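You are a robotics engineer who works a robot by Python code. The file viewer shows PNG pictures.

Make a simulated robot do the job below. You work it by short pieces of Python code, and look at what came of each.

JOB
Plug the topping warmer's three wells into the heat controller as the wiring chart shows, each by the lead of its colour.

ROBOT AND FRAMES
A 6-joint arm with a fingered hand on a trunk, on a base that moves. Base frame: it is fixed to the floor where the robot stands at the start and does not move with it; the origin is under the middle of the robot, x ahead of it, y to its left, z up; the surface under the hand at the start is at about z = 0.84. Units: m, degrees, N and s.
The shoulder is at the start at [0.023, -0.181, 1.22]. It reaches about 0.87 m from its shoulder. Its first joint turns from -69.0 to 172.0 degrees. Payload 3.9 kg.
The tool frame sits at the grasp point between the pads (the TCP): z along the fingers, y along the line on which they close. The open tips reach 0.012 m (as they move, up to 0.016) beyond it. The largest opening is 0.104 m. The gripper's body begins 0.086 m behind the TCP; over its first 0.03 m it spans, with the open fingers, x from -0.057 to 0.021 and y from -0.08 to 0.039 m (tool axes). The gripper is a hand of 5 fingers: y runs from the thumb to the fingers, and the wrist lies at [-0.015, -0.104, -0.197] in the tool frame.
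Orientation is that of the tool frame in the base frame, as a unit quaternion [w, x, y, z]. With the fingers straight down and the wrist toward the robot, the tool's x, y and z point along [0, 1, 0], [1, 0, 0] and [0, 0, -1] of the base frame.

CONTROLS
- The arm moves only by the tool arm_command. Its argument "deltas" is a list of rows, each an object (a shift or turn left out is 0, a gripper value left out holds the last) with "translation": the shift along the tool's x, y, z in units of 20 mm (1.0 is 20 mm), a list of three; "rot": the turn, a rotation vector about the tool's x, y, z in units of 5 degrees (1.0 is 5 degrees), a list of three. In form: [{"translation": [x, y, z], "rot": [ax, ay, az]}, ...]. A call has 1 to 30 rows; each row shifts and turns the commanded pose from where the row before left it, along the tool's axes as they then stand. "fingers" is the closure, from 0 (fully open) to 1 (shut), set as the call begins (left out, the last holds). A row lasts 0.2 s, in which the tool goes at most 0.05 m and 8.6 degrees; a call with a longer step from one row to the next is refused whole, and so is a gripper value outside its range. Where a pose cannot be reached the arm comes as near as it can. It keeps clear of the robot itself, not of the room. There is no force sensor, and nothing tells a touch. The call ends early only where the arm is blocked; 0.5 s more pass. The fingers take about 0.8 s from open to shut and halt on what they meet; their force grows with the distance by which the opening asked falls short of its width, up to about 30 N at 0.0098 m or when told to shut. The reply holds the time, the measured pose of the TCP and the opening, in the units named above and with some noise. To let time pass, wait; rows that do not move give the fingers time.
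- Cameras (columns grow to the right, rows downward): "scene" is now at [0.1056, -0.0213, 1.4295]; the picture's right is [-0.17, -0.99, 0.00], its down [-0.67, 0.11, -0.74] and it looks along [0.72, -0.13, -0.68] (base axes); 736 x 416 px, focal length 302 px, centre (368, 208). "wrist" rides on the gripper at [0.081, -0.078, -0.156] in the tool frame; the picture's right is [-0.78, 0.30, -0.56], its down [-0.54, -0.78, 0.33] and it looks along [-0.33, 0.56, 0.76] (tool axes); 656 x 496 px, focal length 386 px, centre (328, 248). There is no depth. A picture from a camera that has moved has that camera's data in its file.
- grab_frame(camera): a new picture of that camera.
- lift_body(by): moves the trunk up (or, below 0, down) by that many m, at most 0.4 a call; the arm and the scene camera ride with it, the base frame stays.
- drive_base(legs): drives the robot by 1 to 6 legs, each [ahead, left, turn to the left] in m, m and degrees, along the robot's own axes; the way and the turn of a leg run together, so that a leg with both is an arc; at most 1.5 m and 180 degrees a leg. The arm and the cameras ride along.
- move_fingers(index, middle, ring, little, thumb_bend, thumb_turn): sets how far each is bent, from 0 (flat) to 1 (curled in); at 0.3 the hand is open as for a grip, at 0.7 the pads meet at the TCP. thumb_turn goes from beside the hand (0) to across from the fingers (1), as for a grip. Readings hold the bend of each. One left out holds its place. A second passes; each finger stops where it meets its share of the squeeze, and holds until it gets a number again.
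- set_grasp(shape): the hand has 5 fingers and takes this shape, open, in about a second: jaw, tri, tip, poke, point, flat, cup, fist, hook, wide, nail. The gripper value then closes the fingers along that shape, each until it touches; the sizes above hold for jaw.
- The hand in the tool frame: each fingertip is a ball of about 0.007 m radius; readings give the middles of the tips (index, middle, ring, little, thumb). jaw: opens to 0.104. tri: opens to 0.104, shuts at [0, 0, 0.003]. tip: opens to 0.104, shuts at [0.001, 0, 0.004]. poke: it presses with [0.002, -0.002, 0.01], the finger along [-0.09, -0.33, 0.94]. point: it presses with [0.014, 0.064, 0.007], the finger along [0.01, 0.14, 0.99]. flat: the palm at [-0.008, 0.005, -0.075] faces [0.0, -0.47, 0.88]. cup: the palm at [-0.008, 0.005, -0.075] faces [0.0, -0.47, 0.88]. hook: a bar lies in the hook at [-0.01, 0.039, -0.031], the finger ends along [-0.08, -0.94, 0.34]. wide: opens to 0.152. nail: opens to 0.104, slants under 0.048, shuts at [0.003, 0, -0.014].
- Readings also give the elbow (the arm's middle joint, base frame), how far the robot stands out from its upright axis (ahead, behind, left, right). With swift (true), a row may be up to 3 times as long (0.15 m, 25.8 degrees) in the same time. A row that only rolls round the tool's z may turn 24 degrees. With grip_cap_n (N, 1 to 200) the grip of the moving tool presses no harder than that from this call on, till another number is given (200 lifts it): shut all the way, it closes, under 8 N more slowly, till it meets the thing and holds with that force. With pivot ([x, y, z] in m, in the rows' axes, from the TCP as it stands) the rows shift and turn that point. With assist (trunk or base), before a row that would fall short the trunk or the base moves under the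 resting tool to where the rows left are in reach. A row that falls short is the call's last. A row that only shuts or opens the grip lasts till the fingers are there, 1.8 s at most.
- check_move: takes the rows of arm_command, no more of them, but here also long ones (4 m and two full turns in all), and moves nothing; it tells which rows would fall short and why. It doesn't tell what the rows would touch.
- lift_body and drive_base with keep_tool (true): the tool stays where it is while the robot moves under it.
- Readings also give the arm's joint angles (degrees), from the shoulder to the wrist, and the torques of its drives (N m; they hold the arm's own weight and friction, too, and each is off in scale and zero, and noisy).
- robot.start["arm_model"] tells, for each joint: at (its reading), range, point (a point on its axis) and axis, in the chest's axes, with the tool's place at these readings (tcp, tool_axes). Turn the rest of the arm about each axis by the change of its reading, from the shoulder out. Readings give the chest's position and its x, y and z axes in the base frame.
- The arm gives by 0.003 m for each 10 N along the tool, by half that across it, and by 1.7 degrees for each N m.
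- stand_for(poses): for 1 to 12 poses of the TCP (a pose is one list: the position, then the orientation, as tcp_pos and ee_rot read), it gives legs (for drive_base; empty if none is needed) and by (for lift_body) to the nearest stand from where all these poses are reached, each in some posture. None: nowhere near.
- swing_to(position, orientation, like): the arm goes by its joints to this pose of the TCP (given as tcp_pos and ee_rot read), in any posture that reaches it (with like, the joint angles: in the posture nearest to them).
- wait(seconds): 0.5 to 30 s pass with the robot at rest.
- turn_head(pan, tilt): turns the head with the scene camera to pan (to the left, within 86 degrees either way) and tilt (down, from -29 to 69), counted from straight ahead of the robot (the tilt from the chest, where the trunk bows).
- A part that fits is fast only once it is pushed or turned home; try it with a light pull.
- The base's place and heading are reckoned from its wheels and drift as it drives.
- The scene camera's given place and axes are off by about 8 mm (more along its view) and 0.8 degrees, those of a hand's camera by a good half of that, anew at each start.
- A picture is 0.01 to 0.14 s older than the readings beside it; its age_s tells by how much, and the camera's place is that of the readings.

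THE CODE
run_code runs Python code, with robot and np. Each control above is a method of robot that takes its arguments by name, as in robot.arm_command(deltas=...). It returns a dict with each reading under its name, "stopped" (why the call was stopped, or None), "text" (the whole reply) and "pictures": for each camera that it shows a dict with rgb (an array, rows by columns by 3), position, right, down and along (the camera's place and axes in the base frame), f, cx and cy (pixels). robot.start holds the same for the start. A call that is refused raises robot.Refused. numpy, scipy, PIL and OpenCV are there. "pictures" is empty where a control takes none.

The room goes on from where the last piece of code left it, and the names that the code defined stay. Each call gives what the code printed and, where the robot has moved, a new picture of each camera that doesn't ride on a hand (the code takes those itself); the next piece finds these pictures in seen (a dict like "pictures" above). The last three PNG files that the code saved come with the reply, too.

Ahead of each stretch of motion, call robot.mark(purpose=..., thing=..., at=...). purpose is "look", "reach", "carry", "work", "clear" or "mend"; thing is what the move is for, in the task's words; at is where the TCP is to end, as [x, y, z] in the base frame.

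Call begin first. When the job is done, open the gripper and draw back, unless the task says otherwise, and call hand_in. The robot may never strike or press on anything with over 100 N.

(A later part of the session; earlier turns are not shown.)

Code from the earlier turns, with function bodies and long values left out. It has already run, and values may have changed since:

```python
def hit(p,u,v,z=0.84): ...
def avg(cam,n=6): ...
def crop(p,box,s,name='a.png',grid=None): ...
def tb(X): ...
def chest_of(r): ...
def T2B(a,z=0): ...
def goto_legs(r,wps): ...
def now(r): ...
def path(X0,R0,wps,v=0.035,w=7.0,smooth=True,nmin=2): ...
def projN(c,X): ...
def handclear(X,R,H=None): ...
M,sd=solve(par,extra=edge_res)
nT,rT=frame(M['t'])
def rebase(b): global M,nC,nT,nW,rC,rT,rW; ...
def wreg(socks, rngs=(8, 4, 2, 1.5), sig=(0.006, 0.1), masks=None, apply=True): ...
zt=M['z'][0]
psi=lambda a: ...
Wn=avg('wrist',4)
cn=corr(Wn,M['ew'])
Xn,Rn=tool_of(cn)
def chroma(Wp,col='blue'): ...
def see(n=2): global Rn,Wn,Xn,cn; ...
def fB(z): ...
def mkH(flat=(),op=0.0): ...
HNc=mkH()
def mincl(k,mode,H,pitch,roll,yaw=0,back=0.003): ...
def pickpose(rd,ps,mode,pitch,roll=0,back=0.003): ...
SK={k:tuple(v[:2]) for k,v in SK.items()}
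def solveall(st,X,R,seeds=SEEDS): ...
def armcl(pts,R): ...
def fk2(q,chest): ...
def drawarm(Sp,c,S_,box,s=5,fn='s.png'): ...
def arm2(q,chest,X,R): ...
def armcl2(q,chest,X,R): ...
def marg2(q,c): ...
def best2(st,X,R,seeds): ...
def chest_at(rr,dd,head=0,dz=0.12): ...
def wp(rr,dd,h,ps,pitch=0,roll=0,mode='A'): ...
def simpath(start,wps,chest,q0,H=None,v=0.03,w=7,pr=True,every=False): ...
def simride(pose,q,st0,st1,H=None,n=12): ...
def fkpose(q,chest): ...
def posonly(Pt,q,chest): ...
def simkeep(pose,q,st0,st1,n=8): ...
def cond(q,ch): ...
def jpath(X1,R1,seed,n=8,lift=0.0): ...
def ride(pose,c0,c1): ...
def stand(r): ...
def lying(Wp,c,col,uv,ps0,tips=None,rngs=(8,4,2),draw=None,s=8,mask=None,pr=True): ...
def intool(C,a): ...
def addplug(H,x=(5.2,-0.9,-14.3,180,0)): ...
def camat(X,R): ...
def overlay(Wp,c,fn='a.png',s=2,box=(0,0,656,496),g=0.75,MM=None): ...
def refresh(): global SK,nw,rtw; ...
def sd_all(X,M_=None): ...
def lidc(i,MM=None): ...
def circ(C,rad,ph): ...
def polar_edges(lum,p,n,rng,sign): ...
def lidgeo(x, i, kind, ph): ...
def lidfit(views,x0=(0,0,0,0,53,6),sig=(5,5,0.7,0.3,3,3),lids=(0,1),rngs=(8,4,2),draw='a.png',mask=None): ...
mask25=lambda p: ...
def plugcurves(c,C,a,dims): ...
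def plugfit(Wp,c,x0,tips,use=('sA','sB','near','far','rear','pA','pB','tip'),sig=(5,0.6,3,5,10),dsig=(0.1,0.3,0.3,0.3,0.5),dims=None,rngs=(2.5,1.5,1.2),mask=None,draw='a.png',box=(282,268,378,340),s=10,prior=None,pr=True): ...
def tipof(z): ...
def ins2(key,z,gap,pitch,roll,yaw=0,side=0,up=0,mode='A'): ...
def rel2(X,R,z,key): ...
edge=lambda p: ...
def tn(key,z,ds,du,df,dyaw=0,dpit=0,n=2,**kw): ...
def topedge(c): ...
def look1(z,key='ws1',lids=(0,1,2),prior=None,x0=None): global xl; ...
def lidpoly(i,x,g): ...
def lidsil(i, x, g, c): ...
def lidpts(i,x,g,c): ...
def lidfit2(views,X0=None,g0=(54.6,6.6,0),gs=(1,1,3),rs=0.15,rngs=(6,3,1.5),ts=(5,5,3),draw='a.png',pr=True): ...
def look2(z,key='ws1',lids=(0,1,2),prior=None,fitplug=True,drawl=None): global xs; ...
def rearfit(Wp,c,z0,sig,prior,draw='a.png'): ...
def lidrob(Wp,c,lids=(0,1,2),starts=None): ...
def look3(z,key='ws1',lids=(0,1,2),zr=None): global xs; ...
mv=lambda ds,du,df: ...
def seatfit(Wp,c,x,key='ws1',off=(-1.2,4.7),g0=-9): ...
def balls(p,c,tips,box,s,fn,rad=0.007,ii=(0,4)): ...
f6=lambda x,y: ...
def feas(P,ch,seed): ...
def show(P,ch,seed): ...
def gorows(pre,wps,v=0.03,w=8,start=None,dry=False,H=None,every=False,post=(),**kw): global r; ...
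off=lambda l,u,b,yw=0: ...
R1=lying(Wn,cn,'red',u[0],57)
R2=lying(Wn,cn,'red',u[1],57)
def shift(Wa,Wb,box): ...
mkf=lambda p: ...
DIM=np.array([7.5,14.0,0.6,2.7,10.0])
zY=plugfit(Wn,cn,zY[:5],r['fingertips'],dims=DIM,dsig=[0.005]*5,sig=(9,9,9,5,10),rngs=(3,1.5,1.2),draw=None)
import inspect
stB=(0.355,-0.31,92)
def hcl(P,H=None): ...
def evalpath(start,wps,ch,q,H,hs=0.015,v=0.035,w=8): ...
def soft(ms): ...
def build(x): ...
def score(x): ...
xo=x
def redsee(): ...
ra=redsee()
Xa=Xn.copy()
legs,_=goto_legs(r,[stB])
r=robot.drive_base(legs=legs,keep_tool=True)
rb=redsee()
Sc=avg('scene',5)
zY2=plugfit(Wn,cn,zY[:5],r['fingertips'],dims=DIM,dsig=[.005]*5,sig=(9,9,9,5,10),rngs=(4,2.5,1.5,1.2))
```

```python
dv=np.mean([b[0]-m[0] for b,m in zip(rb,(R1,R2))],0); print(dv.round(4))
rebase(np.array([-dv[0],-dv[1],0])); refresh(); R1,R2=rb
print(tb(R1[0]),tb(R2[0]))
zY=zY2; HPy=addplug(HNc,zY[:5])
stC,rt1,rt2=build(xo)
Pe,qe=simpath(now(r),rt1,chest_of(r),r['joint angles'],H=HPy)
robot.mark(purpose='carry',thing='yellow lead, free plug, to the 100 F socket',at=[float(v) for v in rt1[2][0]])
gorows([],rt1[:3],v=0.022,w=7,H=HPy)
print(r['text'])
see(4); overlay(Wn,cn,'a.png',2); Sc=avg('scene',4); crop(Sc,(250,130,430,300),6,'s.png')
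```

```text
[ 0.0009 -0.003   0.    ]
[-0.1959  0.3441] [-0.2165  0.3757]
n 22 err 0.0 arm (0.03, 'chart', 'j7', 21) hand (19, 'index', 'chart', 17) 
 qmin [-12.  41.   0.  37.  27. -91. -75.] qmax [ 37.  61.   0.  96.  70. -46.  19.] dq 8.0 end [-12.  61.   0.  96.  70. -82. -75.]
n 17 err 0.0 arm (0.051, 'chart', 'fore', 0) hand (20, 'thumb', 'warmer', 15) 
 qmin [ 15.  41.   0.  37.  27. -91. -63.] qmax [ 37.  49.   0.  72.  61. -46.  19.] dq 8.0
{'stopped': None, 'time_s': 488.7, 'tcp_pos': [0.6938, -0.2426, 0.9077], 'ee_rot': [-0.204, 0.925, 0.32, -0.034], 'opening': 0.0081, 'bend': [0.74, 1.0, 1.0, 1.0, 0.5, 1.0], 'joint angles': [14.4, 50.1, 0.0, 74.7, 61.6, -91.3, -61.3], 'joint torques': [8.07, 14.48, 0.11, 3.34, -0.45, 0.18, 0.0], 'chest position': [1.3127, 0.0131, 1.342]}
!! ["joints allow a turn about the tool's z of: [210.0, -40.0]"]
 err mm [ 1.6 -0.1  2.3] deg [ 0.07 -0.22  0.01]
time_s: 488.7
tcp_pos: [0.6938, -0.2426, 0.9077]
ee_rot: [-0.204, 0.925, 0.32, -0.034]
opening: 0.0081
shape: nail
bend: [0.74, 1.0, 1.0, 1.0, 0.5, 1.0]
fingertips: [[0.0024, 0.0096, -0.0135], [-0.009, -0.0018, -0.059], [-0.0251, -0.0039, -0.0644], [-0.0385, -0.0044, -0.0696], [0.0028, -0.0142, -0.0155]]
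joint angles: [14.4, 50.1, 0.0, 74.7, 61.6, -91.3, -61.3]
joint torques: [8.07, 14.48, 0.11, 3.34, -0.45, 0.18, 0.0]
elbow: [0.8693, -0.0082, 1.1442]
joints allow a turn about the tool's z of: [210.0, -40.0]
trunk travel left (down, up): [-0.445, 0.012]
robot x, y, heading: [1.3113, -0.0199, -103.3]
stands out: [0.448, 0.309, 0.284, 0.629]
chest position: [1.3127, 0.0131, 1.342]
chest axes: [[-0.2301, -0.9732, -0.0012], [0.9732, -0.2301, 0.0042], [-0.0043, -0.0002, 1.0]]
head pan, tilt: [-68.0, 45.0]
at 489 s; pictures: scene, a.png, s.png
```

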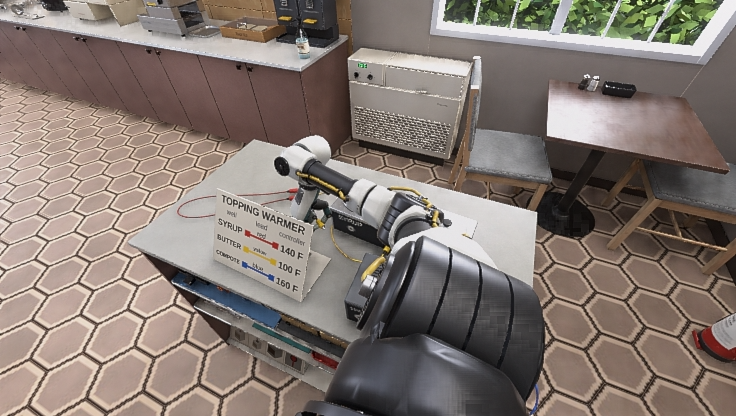

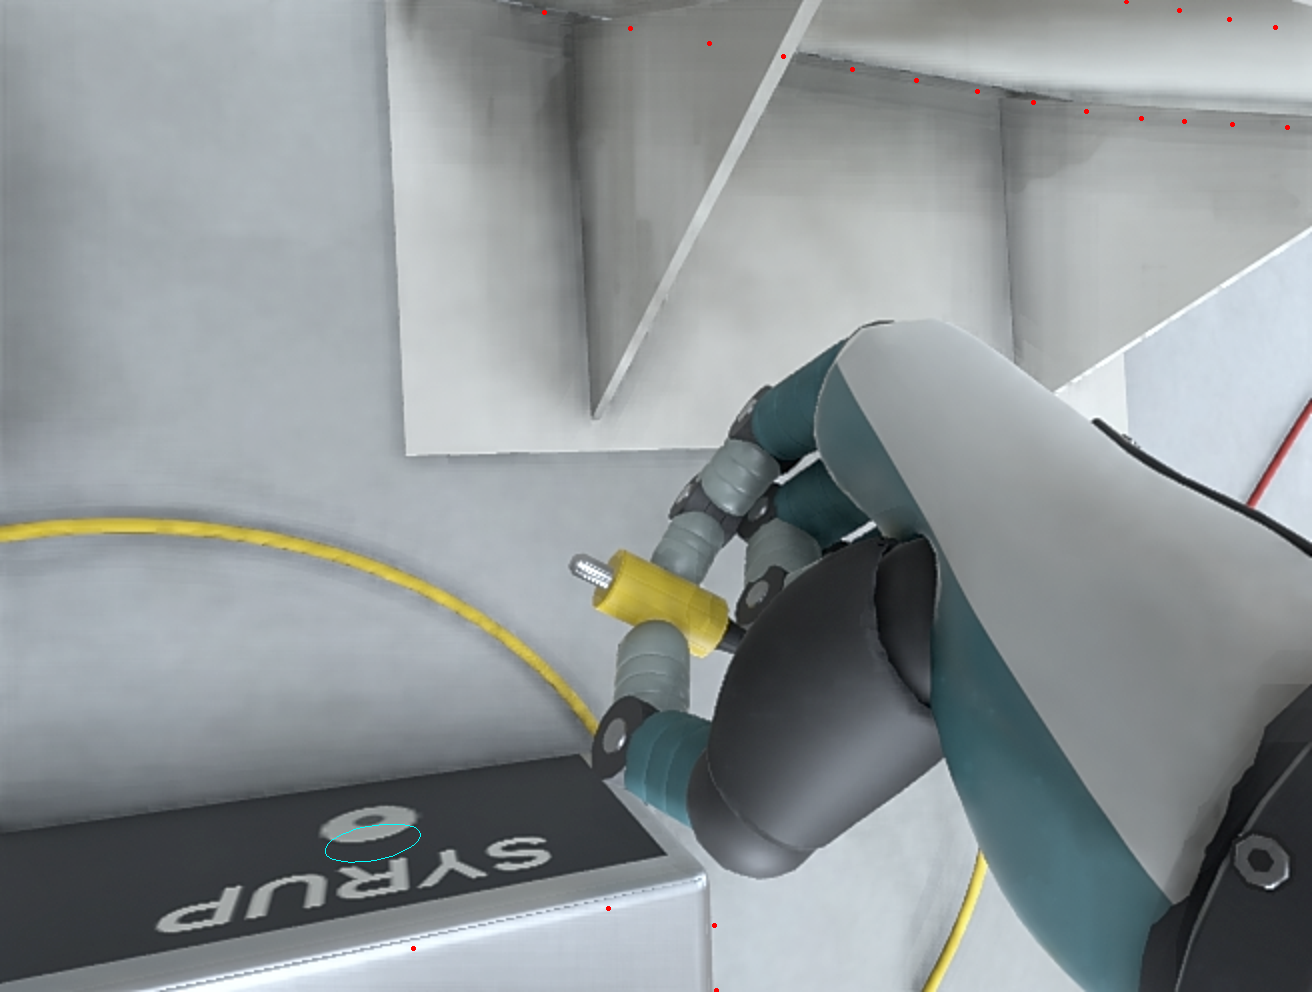

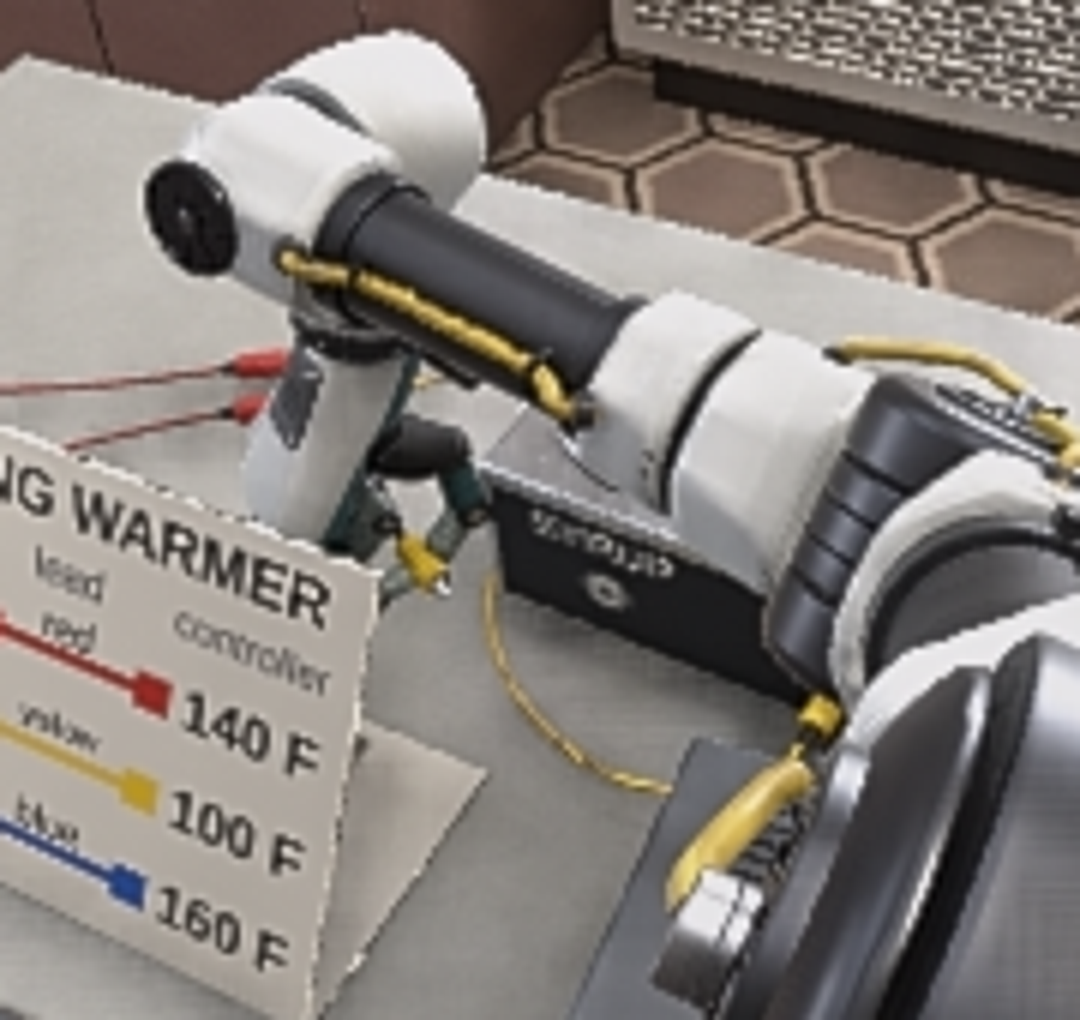

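```python
see(8); Wsyr=(Wn,cn)
d_=wreg(['ws0'],rngs=(12,8,4,2,1.5),apply=False)
print(np.round([d_@rT,-d_@nT,d_[2]],4))
# base plate corner and gusset tip
for nm,(u,v),z_ in (('plate corner',(405/2,456/2),zt+0.002),('gusset tip',(596/2,418/2),zt+0.002),('warmer bottom corner',(585/2,754/2),zt+0.005),('warmer top corner',(706/2,878/2),zt+0.092)):
    print(nm,tb(hit(cn,u,v,z_)).round(4))
print([ (k,tb(M[k]).round(3),round(M[k][2]-zt,3)) for k in ('chBR','chFR','chTR','chTL')], M['w'],M['c'])
```

```text
R corr [ 0.82  4.35 -0.11 -0.01  0.    0.01] rms px 0.14 [('ws0', 'o', 28), ('ws0', 'h', 10)]
sockets seen at + [ 4.3 -0.8 -0.3]
[ 0.0003 -0.0044 -0.0003]
plate corner [0.0365 0.1802]
gusset tip [-0.0237  0.1722]
warmer bottom corner [-0.0086  0.2783]
warmer top corner [-0.0119  0.2807]
Traceback (most recent call last):
  File "code365", line 7, in <module>
    print([ (k,tb(M[k]).round(3),round(M[k][2]-zt,3)) for k in ('chBR','chFR','chTR','chTL')], M['w'],M['c'])
                                       ~~~~^^^
IndexError: index 2 is out of bounds for axis 0 with size 2
at 489 s; pictures: a.png
```

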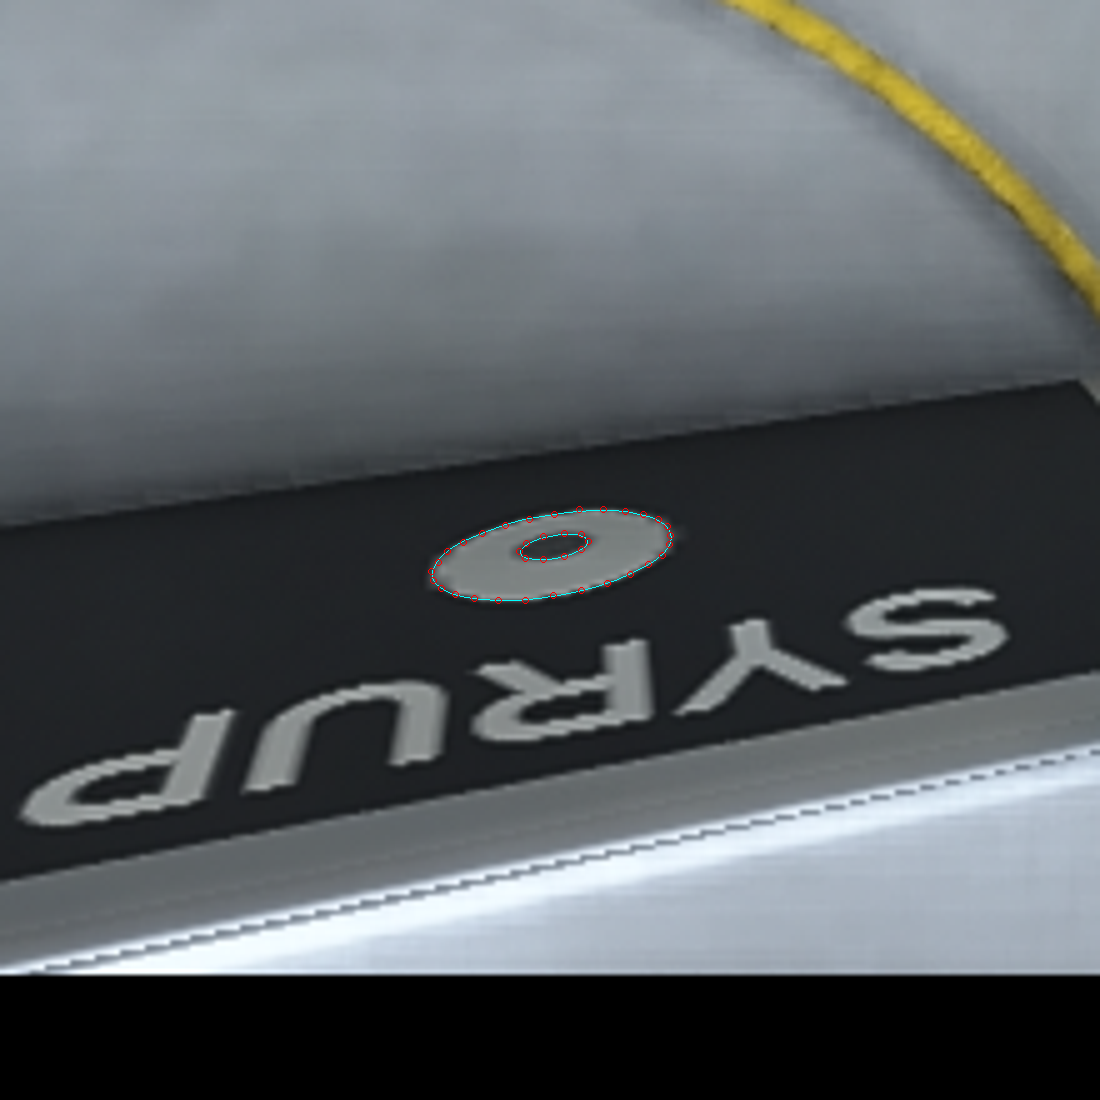

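```python
rebase(np.array([-d_[0],-d_[1],0])); refresh()
R1=(R1[0]+np.r_[d_[:2],0],R1[1]); R2=(R2[0]+np.r_[d_[:2],0],R2[1])
stC,rt1,rt2=build(xo)
HO2=wp(0.075,0.205,.058,-261,4,-27)
robot.mark(purpose='carry',thing='yellow lead, free plug, to the 100 F socket',at=[float(v) for v in HO2[0]])
gorows([],[wp(0.035,0.219,.07,-247,4,-26),HO2],v=0.02,w=6,H=HPy)
see(4); overlay(Wn,cn,'a.png',2); Sc=avg('scene',4); crop(Sc,(250,130,430,300),6,'s.png'); print(r['fingertips'])
```

```text
n 7 err 0.0 arm (0.037, 'chart', 'j7', 7) hand (18, 'thumb', 'warmer', 0) 
 qmin [-15.  49.   0.  73.  61. -91. -72.] qmax [ 15.  64.   0.  97.  73. -79. -62.] dq 6.0
{'stopped': None, 'time_s': 490.6, 'tcp_pos': [0.7407, -0.1636, 0.886], 'ee_rot': [-0.211, 0.821, 0.52, -0.099], 'opening': 0.0081, 'bend': [0.74, 1.0, 1.0, 1.0, 0.5, 1.0], 'joint angles': [-16.2, 65.2, 0.0, 98.6, 73.9, -77.2, -71.4], 'joint torques': [4.91, 14.57, 0.14, 1.66, -0.55, 0.03, 0.03], 'chest position': [1.3144, 0.0131, 1.3415]}
!! ["joints allow a turn about the tool's z of: [10.0, -30.0]"]
 err mm [ 0.2  0.6 -2.5] deg [-0.39 -0.11 -0.21]
[[0.0024, 0.0096, -0.0135], [-0.009, -0.0018, -0.059], [-0.0251, -0.0039, -0.0644], [-0.0385, -0.0044, -0.0696], [0.0028, -0.0142, -0.0155]]
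at 491 s; pictures: scene, a.png, s.png
```

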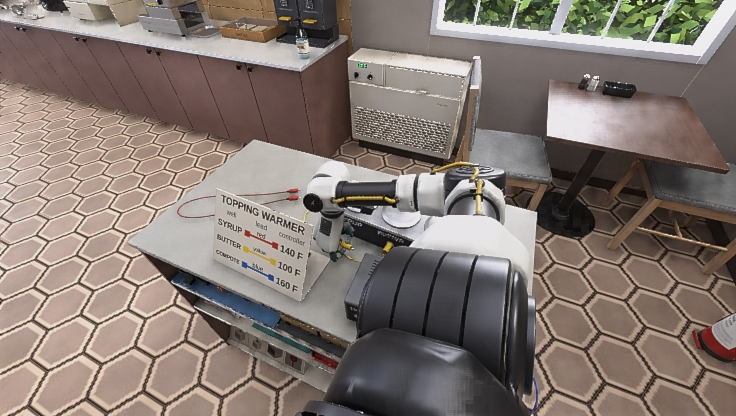

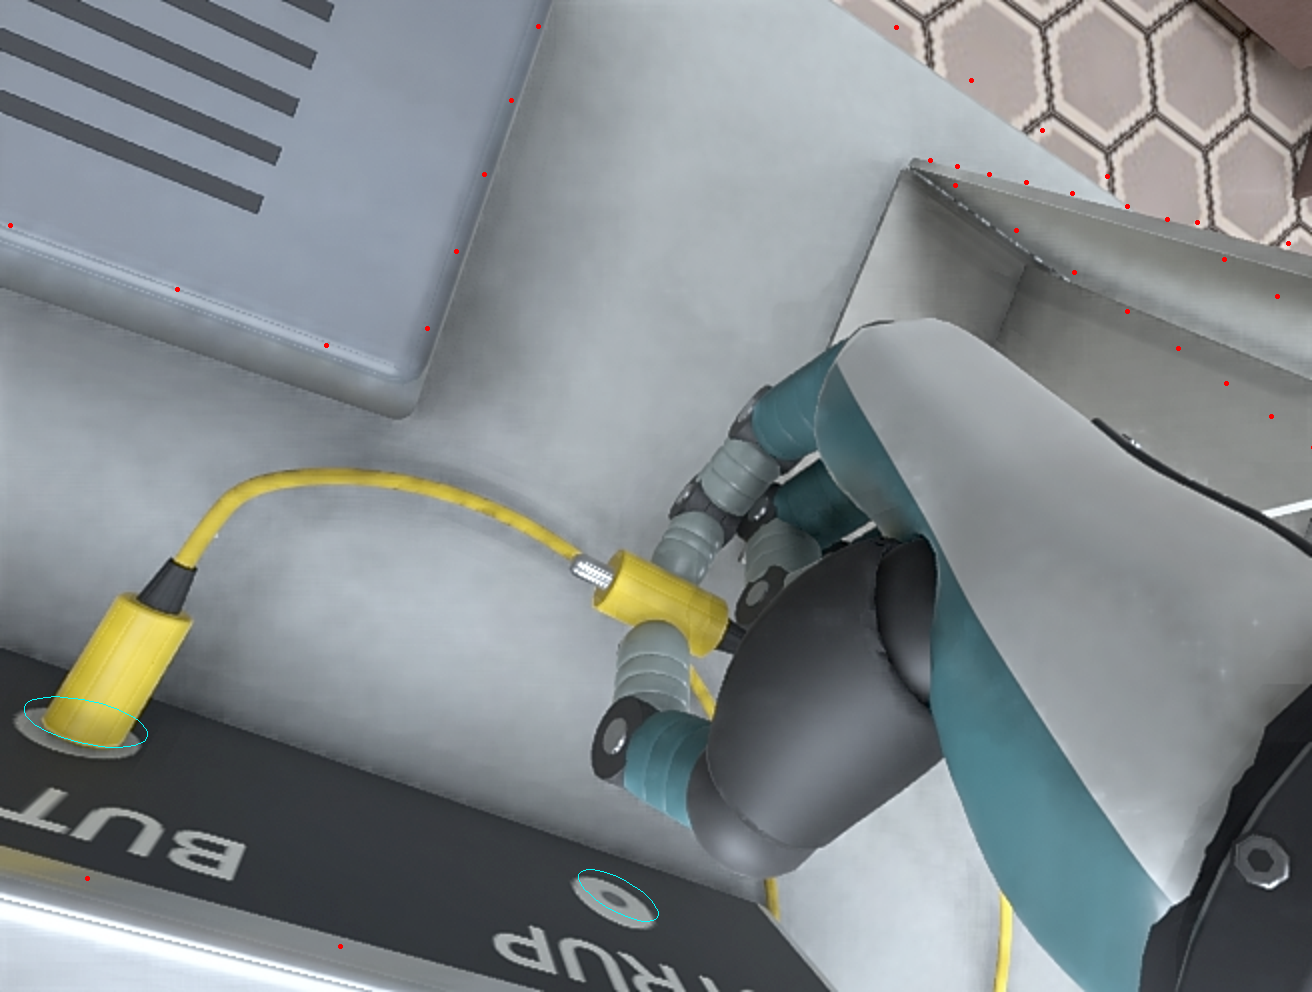

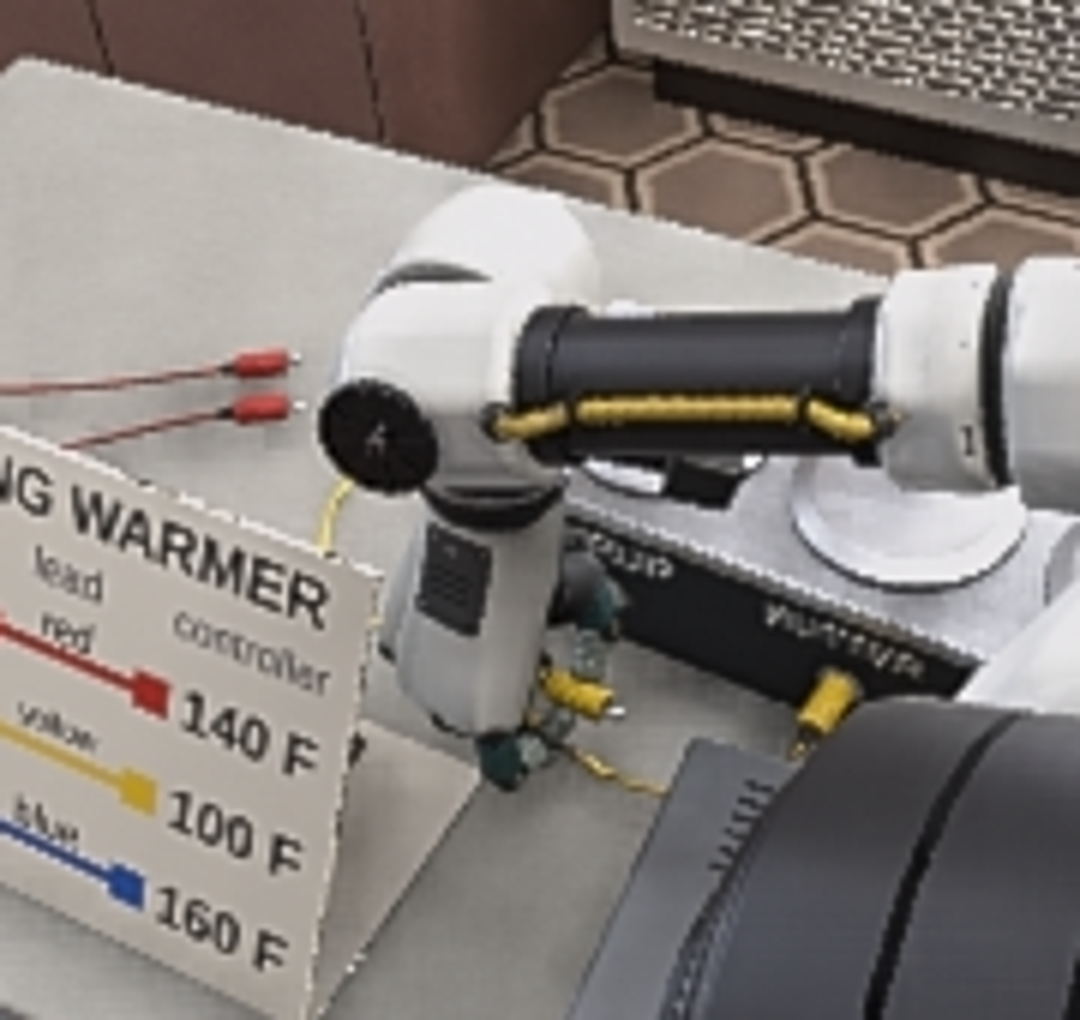

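```python
WH2=(Wn,cn)
print(simkeep(now(r),np.array(r['joint angles']),stand(r),stC), handclear(*now(r),HPy))
legs,_=goto_legs(r,[stC]); print(legs)
robot.mark(purpose='carry',thing='yellow lead, free plug, to the 100 F socket',at=[float(v) for v in now(r)[0]])
r=robot.drive_base(legs=legs,keep_tool=True); print(r['text'])
see(6); print(stand(r)); overlay(Wn,cn,'a.png',2)
```

```text
keep arm (0.037, 'chart', 'j7') end [  26.   53.    0.   40.   55.  -88. -103.] 0.0
[  26.4235   53.0122    0.       39.6938   55.4615  -88.0199 -103.3946] {'camera': ('chart', 105), 'cord': ('table', 52), 'flange': ('chart', 32), 'index': ('table', 42), 'little': ('chart', 44), 'middle': ('chart', 44), 'palm': ('chart', 38), 'pin': ('ctrl', 52), 'plug': ('table', 47), 'ring': ('chart', 47), 'thumb': ('warmer', 33)}
[[-0.14581207997519932, 0.09482085830420485, 12.382702275487647]]
time_s: 494.9
tcp_pos: [0.7437, -0.1646, 0.8854]
ee_rot: [-0.213, 0.819, 0.523, -0.099]
opening: 0.0081
shape: nail
bend: [0.74, 1.0, 1.0, 1.0, 0.5, 1.0]
fingertips: [[0.0024, 0.0096, -0.0135], [-0.009, -0.0018, -0.059], [-0.0251, -0.0039, -0.0644], [-0.0385, -0.0044, -0.0696], [0.0028, -0.0142, -0.0155]]
joint angles: [29.1, 52.1, 0.0, 38.1, 52.8, -88.6, -104.3]
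joint torques: [8.05, 15.07, 0.19, 3.21, -0.64, -0.18, 0.05]
elbow: [0.9859, -0.0117, 1.1801]
trunk travel left (down, up): [-0.445, 0.012]
robot x, y, heading: [1.4293, 0.118, -90.9]
stands out: [0.398, 0.313, 0.284, 0.751]
chest position: [1.4254, 0.1449, 1.3408]
chest axes: [[-0.0163, -0.9999, -0.0012], [0.9999, -0.0163, 0.0047], [-0.0047, -0.0012, 1.0]]
head pan, tilt: [-68.0, 45.0]
(np.float64(0.525), np.float64(-0.38), np.float64(104.2))
at 495 s; pictures: scene, a.png
```

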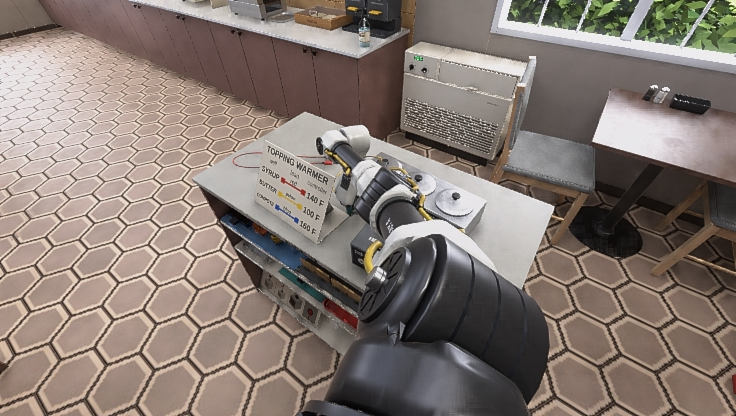

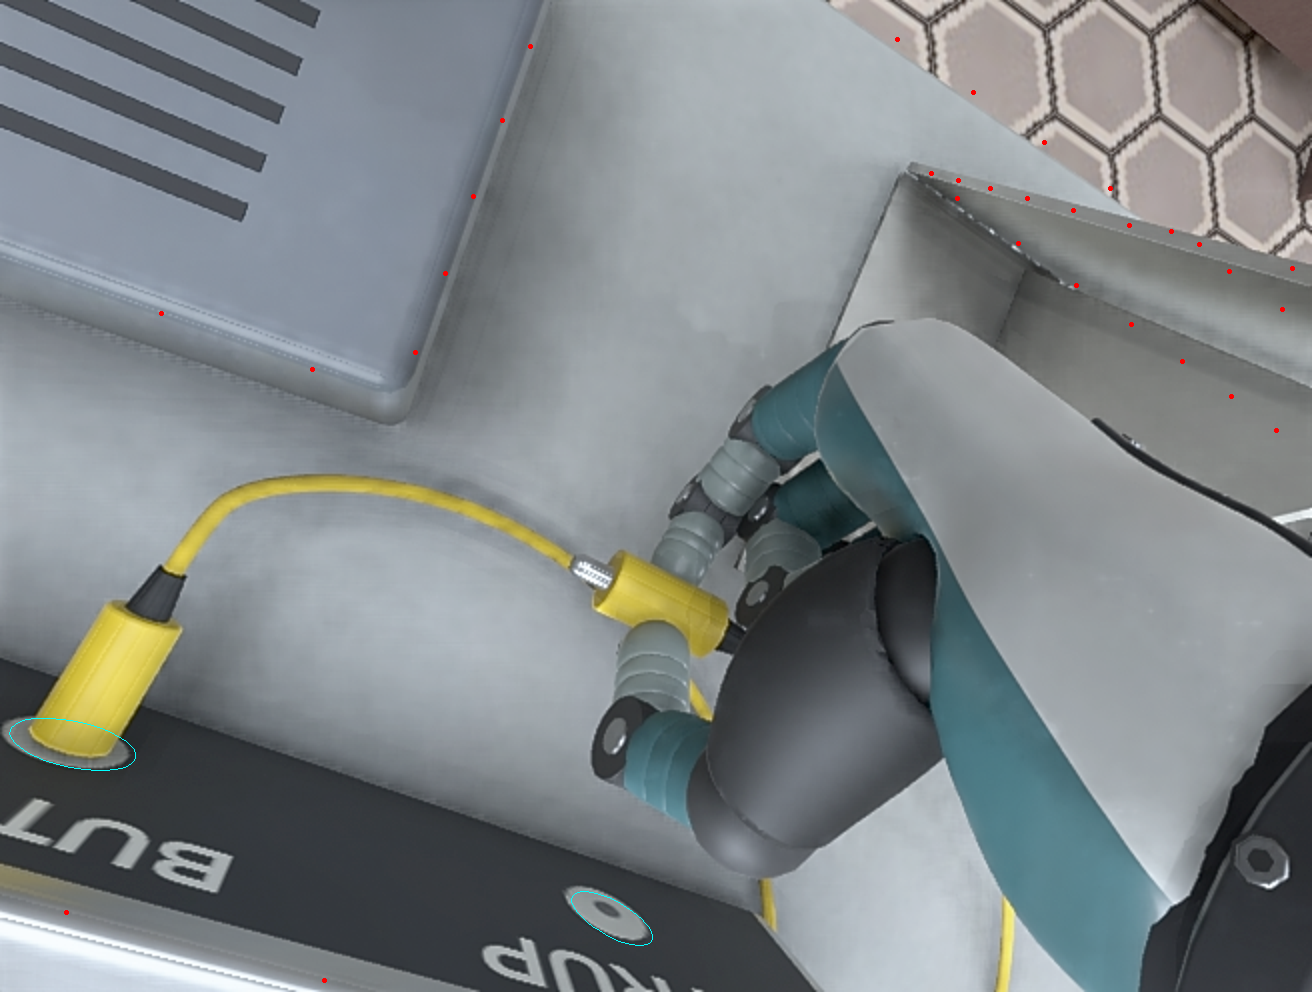

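```python
ch=chest_of(r); q0=np.array(r['joint angles']); P0=now(r)
for dd in (0.17,0.15,0.13,0.11,0.09):
    res=[]
    for rr_ in (0.11,0.118,0.126,0.134):
        for h in (0.07,0.085,0.10,0.115):
            for ps in (-240,-255,-270,-285,-300):
                for ro in (-28,-18):
                  for pt in (4,-4):
                    P=wp(rr_,dd,h,ps,pt,ro); f=feas(P,ch,[0,62,0,80,75,-80,-80])
                    if f is None: continue
                    hc=hcl(P); res.append((round(min(hc[0]/15,f[0]*2),2),rr_,h,ps,pt,ro,int(f[1][1]),hc))
    res.sort(reverse=True); print(dd); [print('  ',k) for k in res[:6]]
```

```text
0.17
   (1.4, 0.118, 0.115, -285, 4, -18, 70, (21, 'palm', 'chart'))
   (1.4, 0.11, 0.115, -300, 4, -18, 65, (21, 'palm', 'chart'))
   (np.float64(1.35), 0.11, 0.115, -300, -4, -18, 73, (21, 'index', 'ctrl'))
   (1.13, 0.126, 0.115, -285, 4, -18, 73, (17, 'index', 'ctrl'))
   (1.13, 0.118, 0.115, -300, 4, -18, 68, (17, 'index', 'ctrl'))
   (1.13, 0.11, 0.115, -285, 4, -28, 74, (17, 'palm', 'chart'))
0.15
   (1.47, 0.118, 0.115, -285, 4, -18, 72, (22, 'index', 'ctrl'))
   (1.47, 0.11, 0.115, -300, 4, -18, 67, (22, 'index', 'ctrl'))
   (1.13, 0.118, 0.115, -300, 4, -18, 70, (17, 'index', 'ctrl'))
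   (1.13, 0.11, 0.115, -285, 4, -18, 69, (17, 'palm', 'chart'))
   (1.13, 0.11, 0.1, -285, 4, -28, 71, (17, 'palm', 'chart'))
   (1.07, 0.11, 0.085, -285, -4, -18, 72, (16, 'index', 'ctrl'))
0.13
   (1.67, 0.11, 0.115, -285, 4, -18, 70, (25, 'palm', 'chart'))
   (1.53, 0.11, 0.115, -300, 4, -18, 68, (23, 'index', 'ctrl'))
   (np.float64(1.26), 0.118, 0.115, -285, 4, -18, 74, (22, 'pin', 'ctrl'))
   (1.2, 0.118, 0.115, -300, 4, -18, 71, (18, 'index', 'ctrl'))
   (1.2, 0.11, 0.1, -285, 4, -28, 71, (18, 'pin', 'ctrl'))
   (1.13, 0.11, 0.115, -270, 4, -18, 74, (17, 'palm', 'chart'))
0.11
   (np.float64(1.75), 0.11, 0.115, -285, 4, -18, 71, (27, 'pin', 'ctrl'))
   (1.6, 0.11, 0.115, -300, 4, -18, 68, (24, 'index', 'ctrl'))
   (1.27, 0.11, 0.1, -285, 4, -18, 68, (19, 'pin', 'ctrl'))
   (1.27, 0.11, 0.1, -285, 4, -28, 71, (19, 'pin', 'ctrl'))
   (1.2, 0.118, 0.115, -300, 4, -18, 72, (18, 'index', 'ctrl'))
   (1.2, 0.11, 0.1, -270, 4, -18, 72, (18, 'pin', 'ctrl'))
0.09
   (np.float64(1.67), 0.11, 0.115, -285, 4, -18, 72, (28, 'pin', 'ctrl'))
   (1.6, 0.11, 0.115, -300, 4, -18, 68, (24, 'index', 'ctrl'))
   (1.33, 0.11, 0.1, -255, 4, -28, 73, (20, 'pin', 'ctrl'))
   (1.33, 0.11, 0.1, -285, 4, -18, 68, (20, 'pin', 'ctrl'))
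   (1.33, 0.11, 0.1, -285, 4, -28, 70, (20, 'pin', 'ctrl'))
   (1.27, 0.118, 0.115, -300, 4, -18, 72, (19, 'index', 'ctrl'))
at 495 s; pictures: none, as the robot has not moved
```

```python
print(M['c'],M['w'])
hc_=0.093
for (u,v) in ((248,203),(241,222),(268,155),(261,172),(285,106),(278,124),(303,58),(297,76),(321,10),(315,28)):
    print(tb(hit(cn,u/2,v/2,zt+hc_)).round(4))
print([(k,tb(SK[k][0]).round(4),round(SK[k][0][2]-zt,4),round(psi(-SK[k][1]),2)) for k in SK])
```

```text
[  0.9446  -0.0257 -12.55     0.2167   0.1387   0.0929] [  0.7129  -0.0479 -19.3653   0.3856   0.1383   0.0919]
[0.1762 0.1654]
[0.176  0.1684]
[0.1765 0.1575]
[0.1764 0.1603]
[0.1771 0.1495]
[0.177  0.1525]
[0.1776 0.1416]
[0.1773 0.1445]
[0.1781 0.1336]
[0.1778 0.1365]
[('ws0', array([0.0544, 0.2775]), np.float64(0.0381), np.float64(4.3)), ('ws1', array([0.179 , 0.2682]), np.float64(0.0381), np.float64(4.3)), ('ws2', array([0.3036, 0.2588]), np.float64(0.0381), np.float64(4.3)), ('cs0', array([0.1857, 0.0469]), np.float64(0.0381), np.float64(-2.52)), ('cs1', array([0.2356, 0.0491]), np.float64(0.0381), np.float64(-2.52)), ('cs2', array([0.2856, 0.0513]), np.float64(0.0381), np.float64(-2.52)), ('cs3', array([0.3356, 0.0535]), np.float64(0.0381), np.float64(-2.52))]
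at 495 s; pictures: none, as the robot has not moved
```

```python
pts={'ring0':SK['cs0'][0],'ring1':SK['cs1'][0],'corner':T2B((0.152,0.046),zt+0.093),'vent_near':T2B((0.179,0.11),zt+0.093),'vent_far':T2B((0.1762,0.167),zt+0.093)}
for nm,P in [('a',wp(0.108,0.05,.10,-278,4,-22)),('b',wp(0.115,0.0,.09,-285,4,-22)),('c',wp(0.125,-0.025,.075,-295,4,-22)),('d',wp(0.14,-0.04,.07,-310,4,-22)),('e',wp(0.165,-0.045,.06,-335,4,-22)),('f',ins2('cs0',zY,0.06,4,-20)),('g',ins2('cs0',zY,0.03,4,-20)),('h',ins2('cs0',zY,0.01,4,-20)),('i',ins2('cs0',zY,-0.01,6,-20))]:
    c=camat(*P); S,n=SK['cs0']; v=c['position']-S
    print(nm,'graze %.1f'%np.degrees(np.arcsin(v@n/np.linalg.norm(v))),{k:projN(c,p[None])[0].round().astype(int).tolist() for k,p in pts.items()},show(P,ch,[-10,55,0,110,60,-95,-110]))
```

```text
a graze -7.9 {'ring0': [194, 208], 'ring1': [113, 150], 'corner': [260, 237], 'vent_near': [106, 319], 'vent_far': [-3, 456]} ([-8, 68, 0, 95, 83, -84, -79], 0.075)
b graze 2.8 {'ring0': [144, 267], 'ring1': [62, 198], 'corner': [199, 325], 'vent_near': [-4, 414], 'vent_far': [-170, 578]} ([-7, 60, 0, 102, 75, -90, -78], 0.114)
c graze 7.4 {'ring0': [116, 285], 'ring1': [41, 197], 'corner': [155, 368], 'vent_near': [-108, 444], 'vent_far': [-371, 627]} ([-6, 54, 0, 105, 68, -96, -86], 0.13)
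d graze 8.5 {'ring0': [106, 275], 'ring1': [59, 171], 'corner': [116, 374], 'vent_near': [-183, 388], 'vent_far': [-541, 523]} ([-7, 50, 0, 109, 64, -101, -97], 0.117)
e graze 7.3 {'ring0': [122, 240], 'ring1': [130, 128], 'corner': [86, 340], 'vent_near': [-201, 224], 'vent_far': [-623, 201]} ([-12, 48, 0, 115, 58, -106, -119], 0.11)
f graze 6.5 {'ring0': [159, 208], 'ring1': [224, 113], 'corner': [73, 281], 'vent_near': [-128, 23], 'vent_far': [-496, -192]} ([-18, 44, 0, 117, 47, -108, -147], 0.11)
g graze -3.6 {'ring0': [226, 247], 'ring1': [282, 153], 'corner': [185, 336], 'vent_near': [14, 107], 'vent_far': [-284, -67]} ([-22, 53, 0, 115, 54, -101, -146], 0.095)
h graze -10.3 {'ring0': [266, 270], 'ring1': [318, 178], 'corner': [250, 367], 'vent_near': [95, 155], 'vent_far': [-166, 2]} ([-25, 58, 0, 114, 58, -95, -147], 0.084)
i graze -15.0 {'ring0': [304, 292], 'ring1': [352, 200], 'corner': [304, 394], 'vent_near': [161, 198], 'vent_far': [-67, 70]} ([-26, 60, 0, 112, 58, -93, -147], 0.075)
at 495 s; pictures: none, as the robot has not moved
```

```python
ra_=[wp(0.098,0.195,.095,-270,4,-22),wp(0.116,0.16,.116,-279,4,-18),wp(0.114,0.11,.116,-279,4,-18),wp(0.108,0.045,.10,-279,4,-21)]
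rb_=[wp(0.12,-0.015,.078,-292,4,-22),wp(0.14,-0.04,.07,-310,4,-22)]
Pe,qe=simpath(P0,ra_+rb_,ch,q0,H=HPy,v=0.02,every=True)
```

```text
0 [0.074 0.208] 0.043 [  35   51    0   30   48  -87 -109] (0.033, 'chart', 'j7') (28, 'flange', 'chart') 0.0
1 [0.078 0.209] 0.051 [  30   53    0   36   53  -90 -107] (0.04, 'chart', 'j7') (32, 'flange', 'chart') 0.0
2 [0.086 0.207] 0.065 [  23   56    0   45   61  -92 -105] (0.05, 'chart', 'j7') (30, 'palm', 'chart') 0.1
3 [0.094 0.202] 0.08 [  16   60    0   53   70  -94 -104] (0.061, 'chart', 'j7') (18, 'palm', 'chart') 0.1
4 [0.101 0.192] 0.091 [  10   64    0   60   77  -94 -104] (0.067, 'chart', 'j7') (10, 'palm', 'chart') 0.0
5 [0.109 0.176] 0.101 [   2   69    0   67   86  -91 -102] (0.069, 'chart', 'j7') (11, 'palm', 'chart') 0.1
6 [0.114 0.158] 0.103 [  -4   72    0   73   92  -88 -101] (0.067, 'chart', 'j7') (19, 'palm', 'chart') 0.0
7 [0.114 0.14 ] 0.103 [ -8  74   0  78  95 -85 -98] (0.062, 'chart', 'j7') (23, 'pin', 'ctrl') 0.0
8 [0.112 0.121] 0.103 [ -9  75   0  82  95 -83 -94] (0.059, 'chart', 'j7') (25, 'pin', 'ctrl') 0.0
9 [0.11  0.102] 0.103 [-10  75   0  86  94 -82 -90] (0.06, 'chart', 'j7') (26, 'pin', 'ctrl') 0.0
10 [0.107 0.084] 0.099 [-10  73   0  89  91 -82 -87] (0.063, 'chart', 'j7') (25, 'pin', 'ctrl') 0.0
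11 [0.105 0.066] 0.093 [ -8  70   0  92  87 -84 -83] (0.068, 'chart', 'j7') (25, 'pin', 'ctrl') 0.0
12 [0.105 0.048] 0.087 [ -8  67   0  95  83 -85 -80] (0.078, 'chart', 'j7') (23, 'pin', 'ctrl') 0.0
13 [0.108 0.03 ] 0.081 [ -7  64   0  98  79 -87 -81] (0.091, 'chart', 'j7') (24, 'pin', 'ctrl') 0.0
14 [0.111 0.012] 0.074 [ -6  60   0 100  75 -90 -82] (0.106, 'chart', 'j7') (34, 'pin', 'ctrl') 0.0
15 [ 0.115 -0.005] 0.068 [ -6  57   0 103  72 -93 -83] (0.12, 'chart', 'j7') (42, 'thumb', 'ctrl') 0.0
16 [ 0.119 -0.018] 0.064 [ -5  54   0 104  69 -96 -87] (0.131, 'ctrl', 'j7') (49, 'thumb', 'ctrl') 0.0
17 [ 0.125 -0.028] 0.06 [ -6  52   0 107  66 -99 -91] (0.123, 'ctrl', 'elbow') (55, 'thumb', 'ctrl') 0.0
18 [ 0.132 -0.035] 0.058 [  -7   51    0  109   65 -100  -95] (0.118, 'ctrl', 'elbow') (59, 'thumb', 'ctrl') 0.0
19 [ 0.135 -0.038] 0.058 [  -7   50    0  109   64 -101  -97] (0.117, 'ctrl', 'elbow') (60, 'thumb', 'ctrl') 0.1
n 20 err 0.1 arm (0.033, 'chart', 'j7', 0) hand (10, 'palm', 'chart', 4) 
 qmin [ -10.   50.    0.   30.   48. -101. -109.] qmax [ 35.  75.   0. 109.  95. -82. -80.] dq 9.0 end [  -7.   50.    0.  109.   64. -101.  -97.]
at 495 s; pictures: none, as the robot has not moved
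```

```python
ra_=[wp(0.108,0.205,.09,-270,4,-23),wp(0.121,0.172,.117,-281,4,-18),wp(0.115,0.11,.116,-280,4,-18),wp(0.108,0.045,.10,-280,4,-21)]
XX,RR=path(*P0,ra_,v=0.008,w=3)[:2]; hs=[hcl((a,b)) for a,b in zip(XX,RR)]; print([h[0] for h in hs])
Pe,qe=simpath(P0,ra_,ch,q0,H=HPy,v=0.02)
if min(h[0] for h in hs)>=15:
    robot.mark(purpose='carry',thing='yellow lead, free plug, to the 100 F socket',at=[float(v) for v in ra_[-1][0]])
    gorows([],ra_,v=0.018,w=6,H=HPy)
    see(6); overlay(Wn,cn,'a.png',2); Sc=avg('scene',4); crop(Sc,(230,120,410,290),6,'s.png'); print(r['fingertips'])
```

```text
[28, 30, 33, 31, 30, 30, 29, 27, 24, 21, 20, 19, 21, 22, 22, 22, 22, 22, 23, 24, 24, 25, 25, 25, 24, 24, 23, 23, 23, 23, 23]
n 15 err 0.1 arm (0.033, 'chart', 'j7', 0) hand (19, 'palm', 'chart', 5) 
 qmin [ -11.   51.    0.   30.   48.  -93. -109.] qmax [ 35.  75.   0.  95.  96. -82. -81.] dq 9.0 end [ -8.  67.   0.  95.  83. -85. -81.]
n 15 err 0.1 arm (0.033, 'chart', 'j7', 0) hand (20, 'palm', 'chart', 5) 
 qmin [ -11.   51.    0.   30.   48.  -92. -109.] qmax [ 35.  75.   0.  95.  96. -82. -81.] dq 9.0
{'stopped': None, 'time_s': 498.4, 'tcp_pos': [0.9093, -0.1764, 0.9314], 'ee_rot': [-0.155, 0.729, 0.659, -0.098], 'opening': 0.0081, 'bend': [0.74, 1.0, 1.0, 1.0, 0.5, 1.0], 'joint angles': [-8.9, 68.5, 0.0, 96.7, 84.0, -83.9, -79.5], 'joint torques': [5.9, 14.93, 0.24, 1.47, -0.49, -0.06, 0.02], 'chest position': [1.4254, 0.1445, 1.341]}
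!! ["joints allow a turn about the tool's z of: [10.0, -20.0]"]
 err mm [ 4.3 -0.3  1.5] deg [-0.23 -0.16  0.07]
[[0.0024, 0.0096, -0.0135], [-0.009, -0.0018, -0.059], [-0.0251, -0.0039, -0.0644], [-0.0385, -0.0044, -0.0696], [0.0028, -0.0142, -0.0155]]
at 499 s; pictures: scene, a.png, s.png
```

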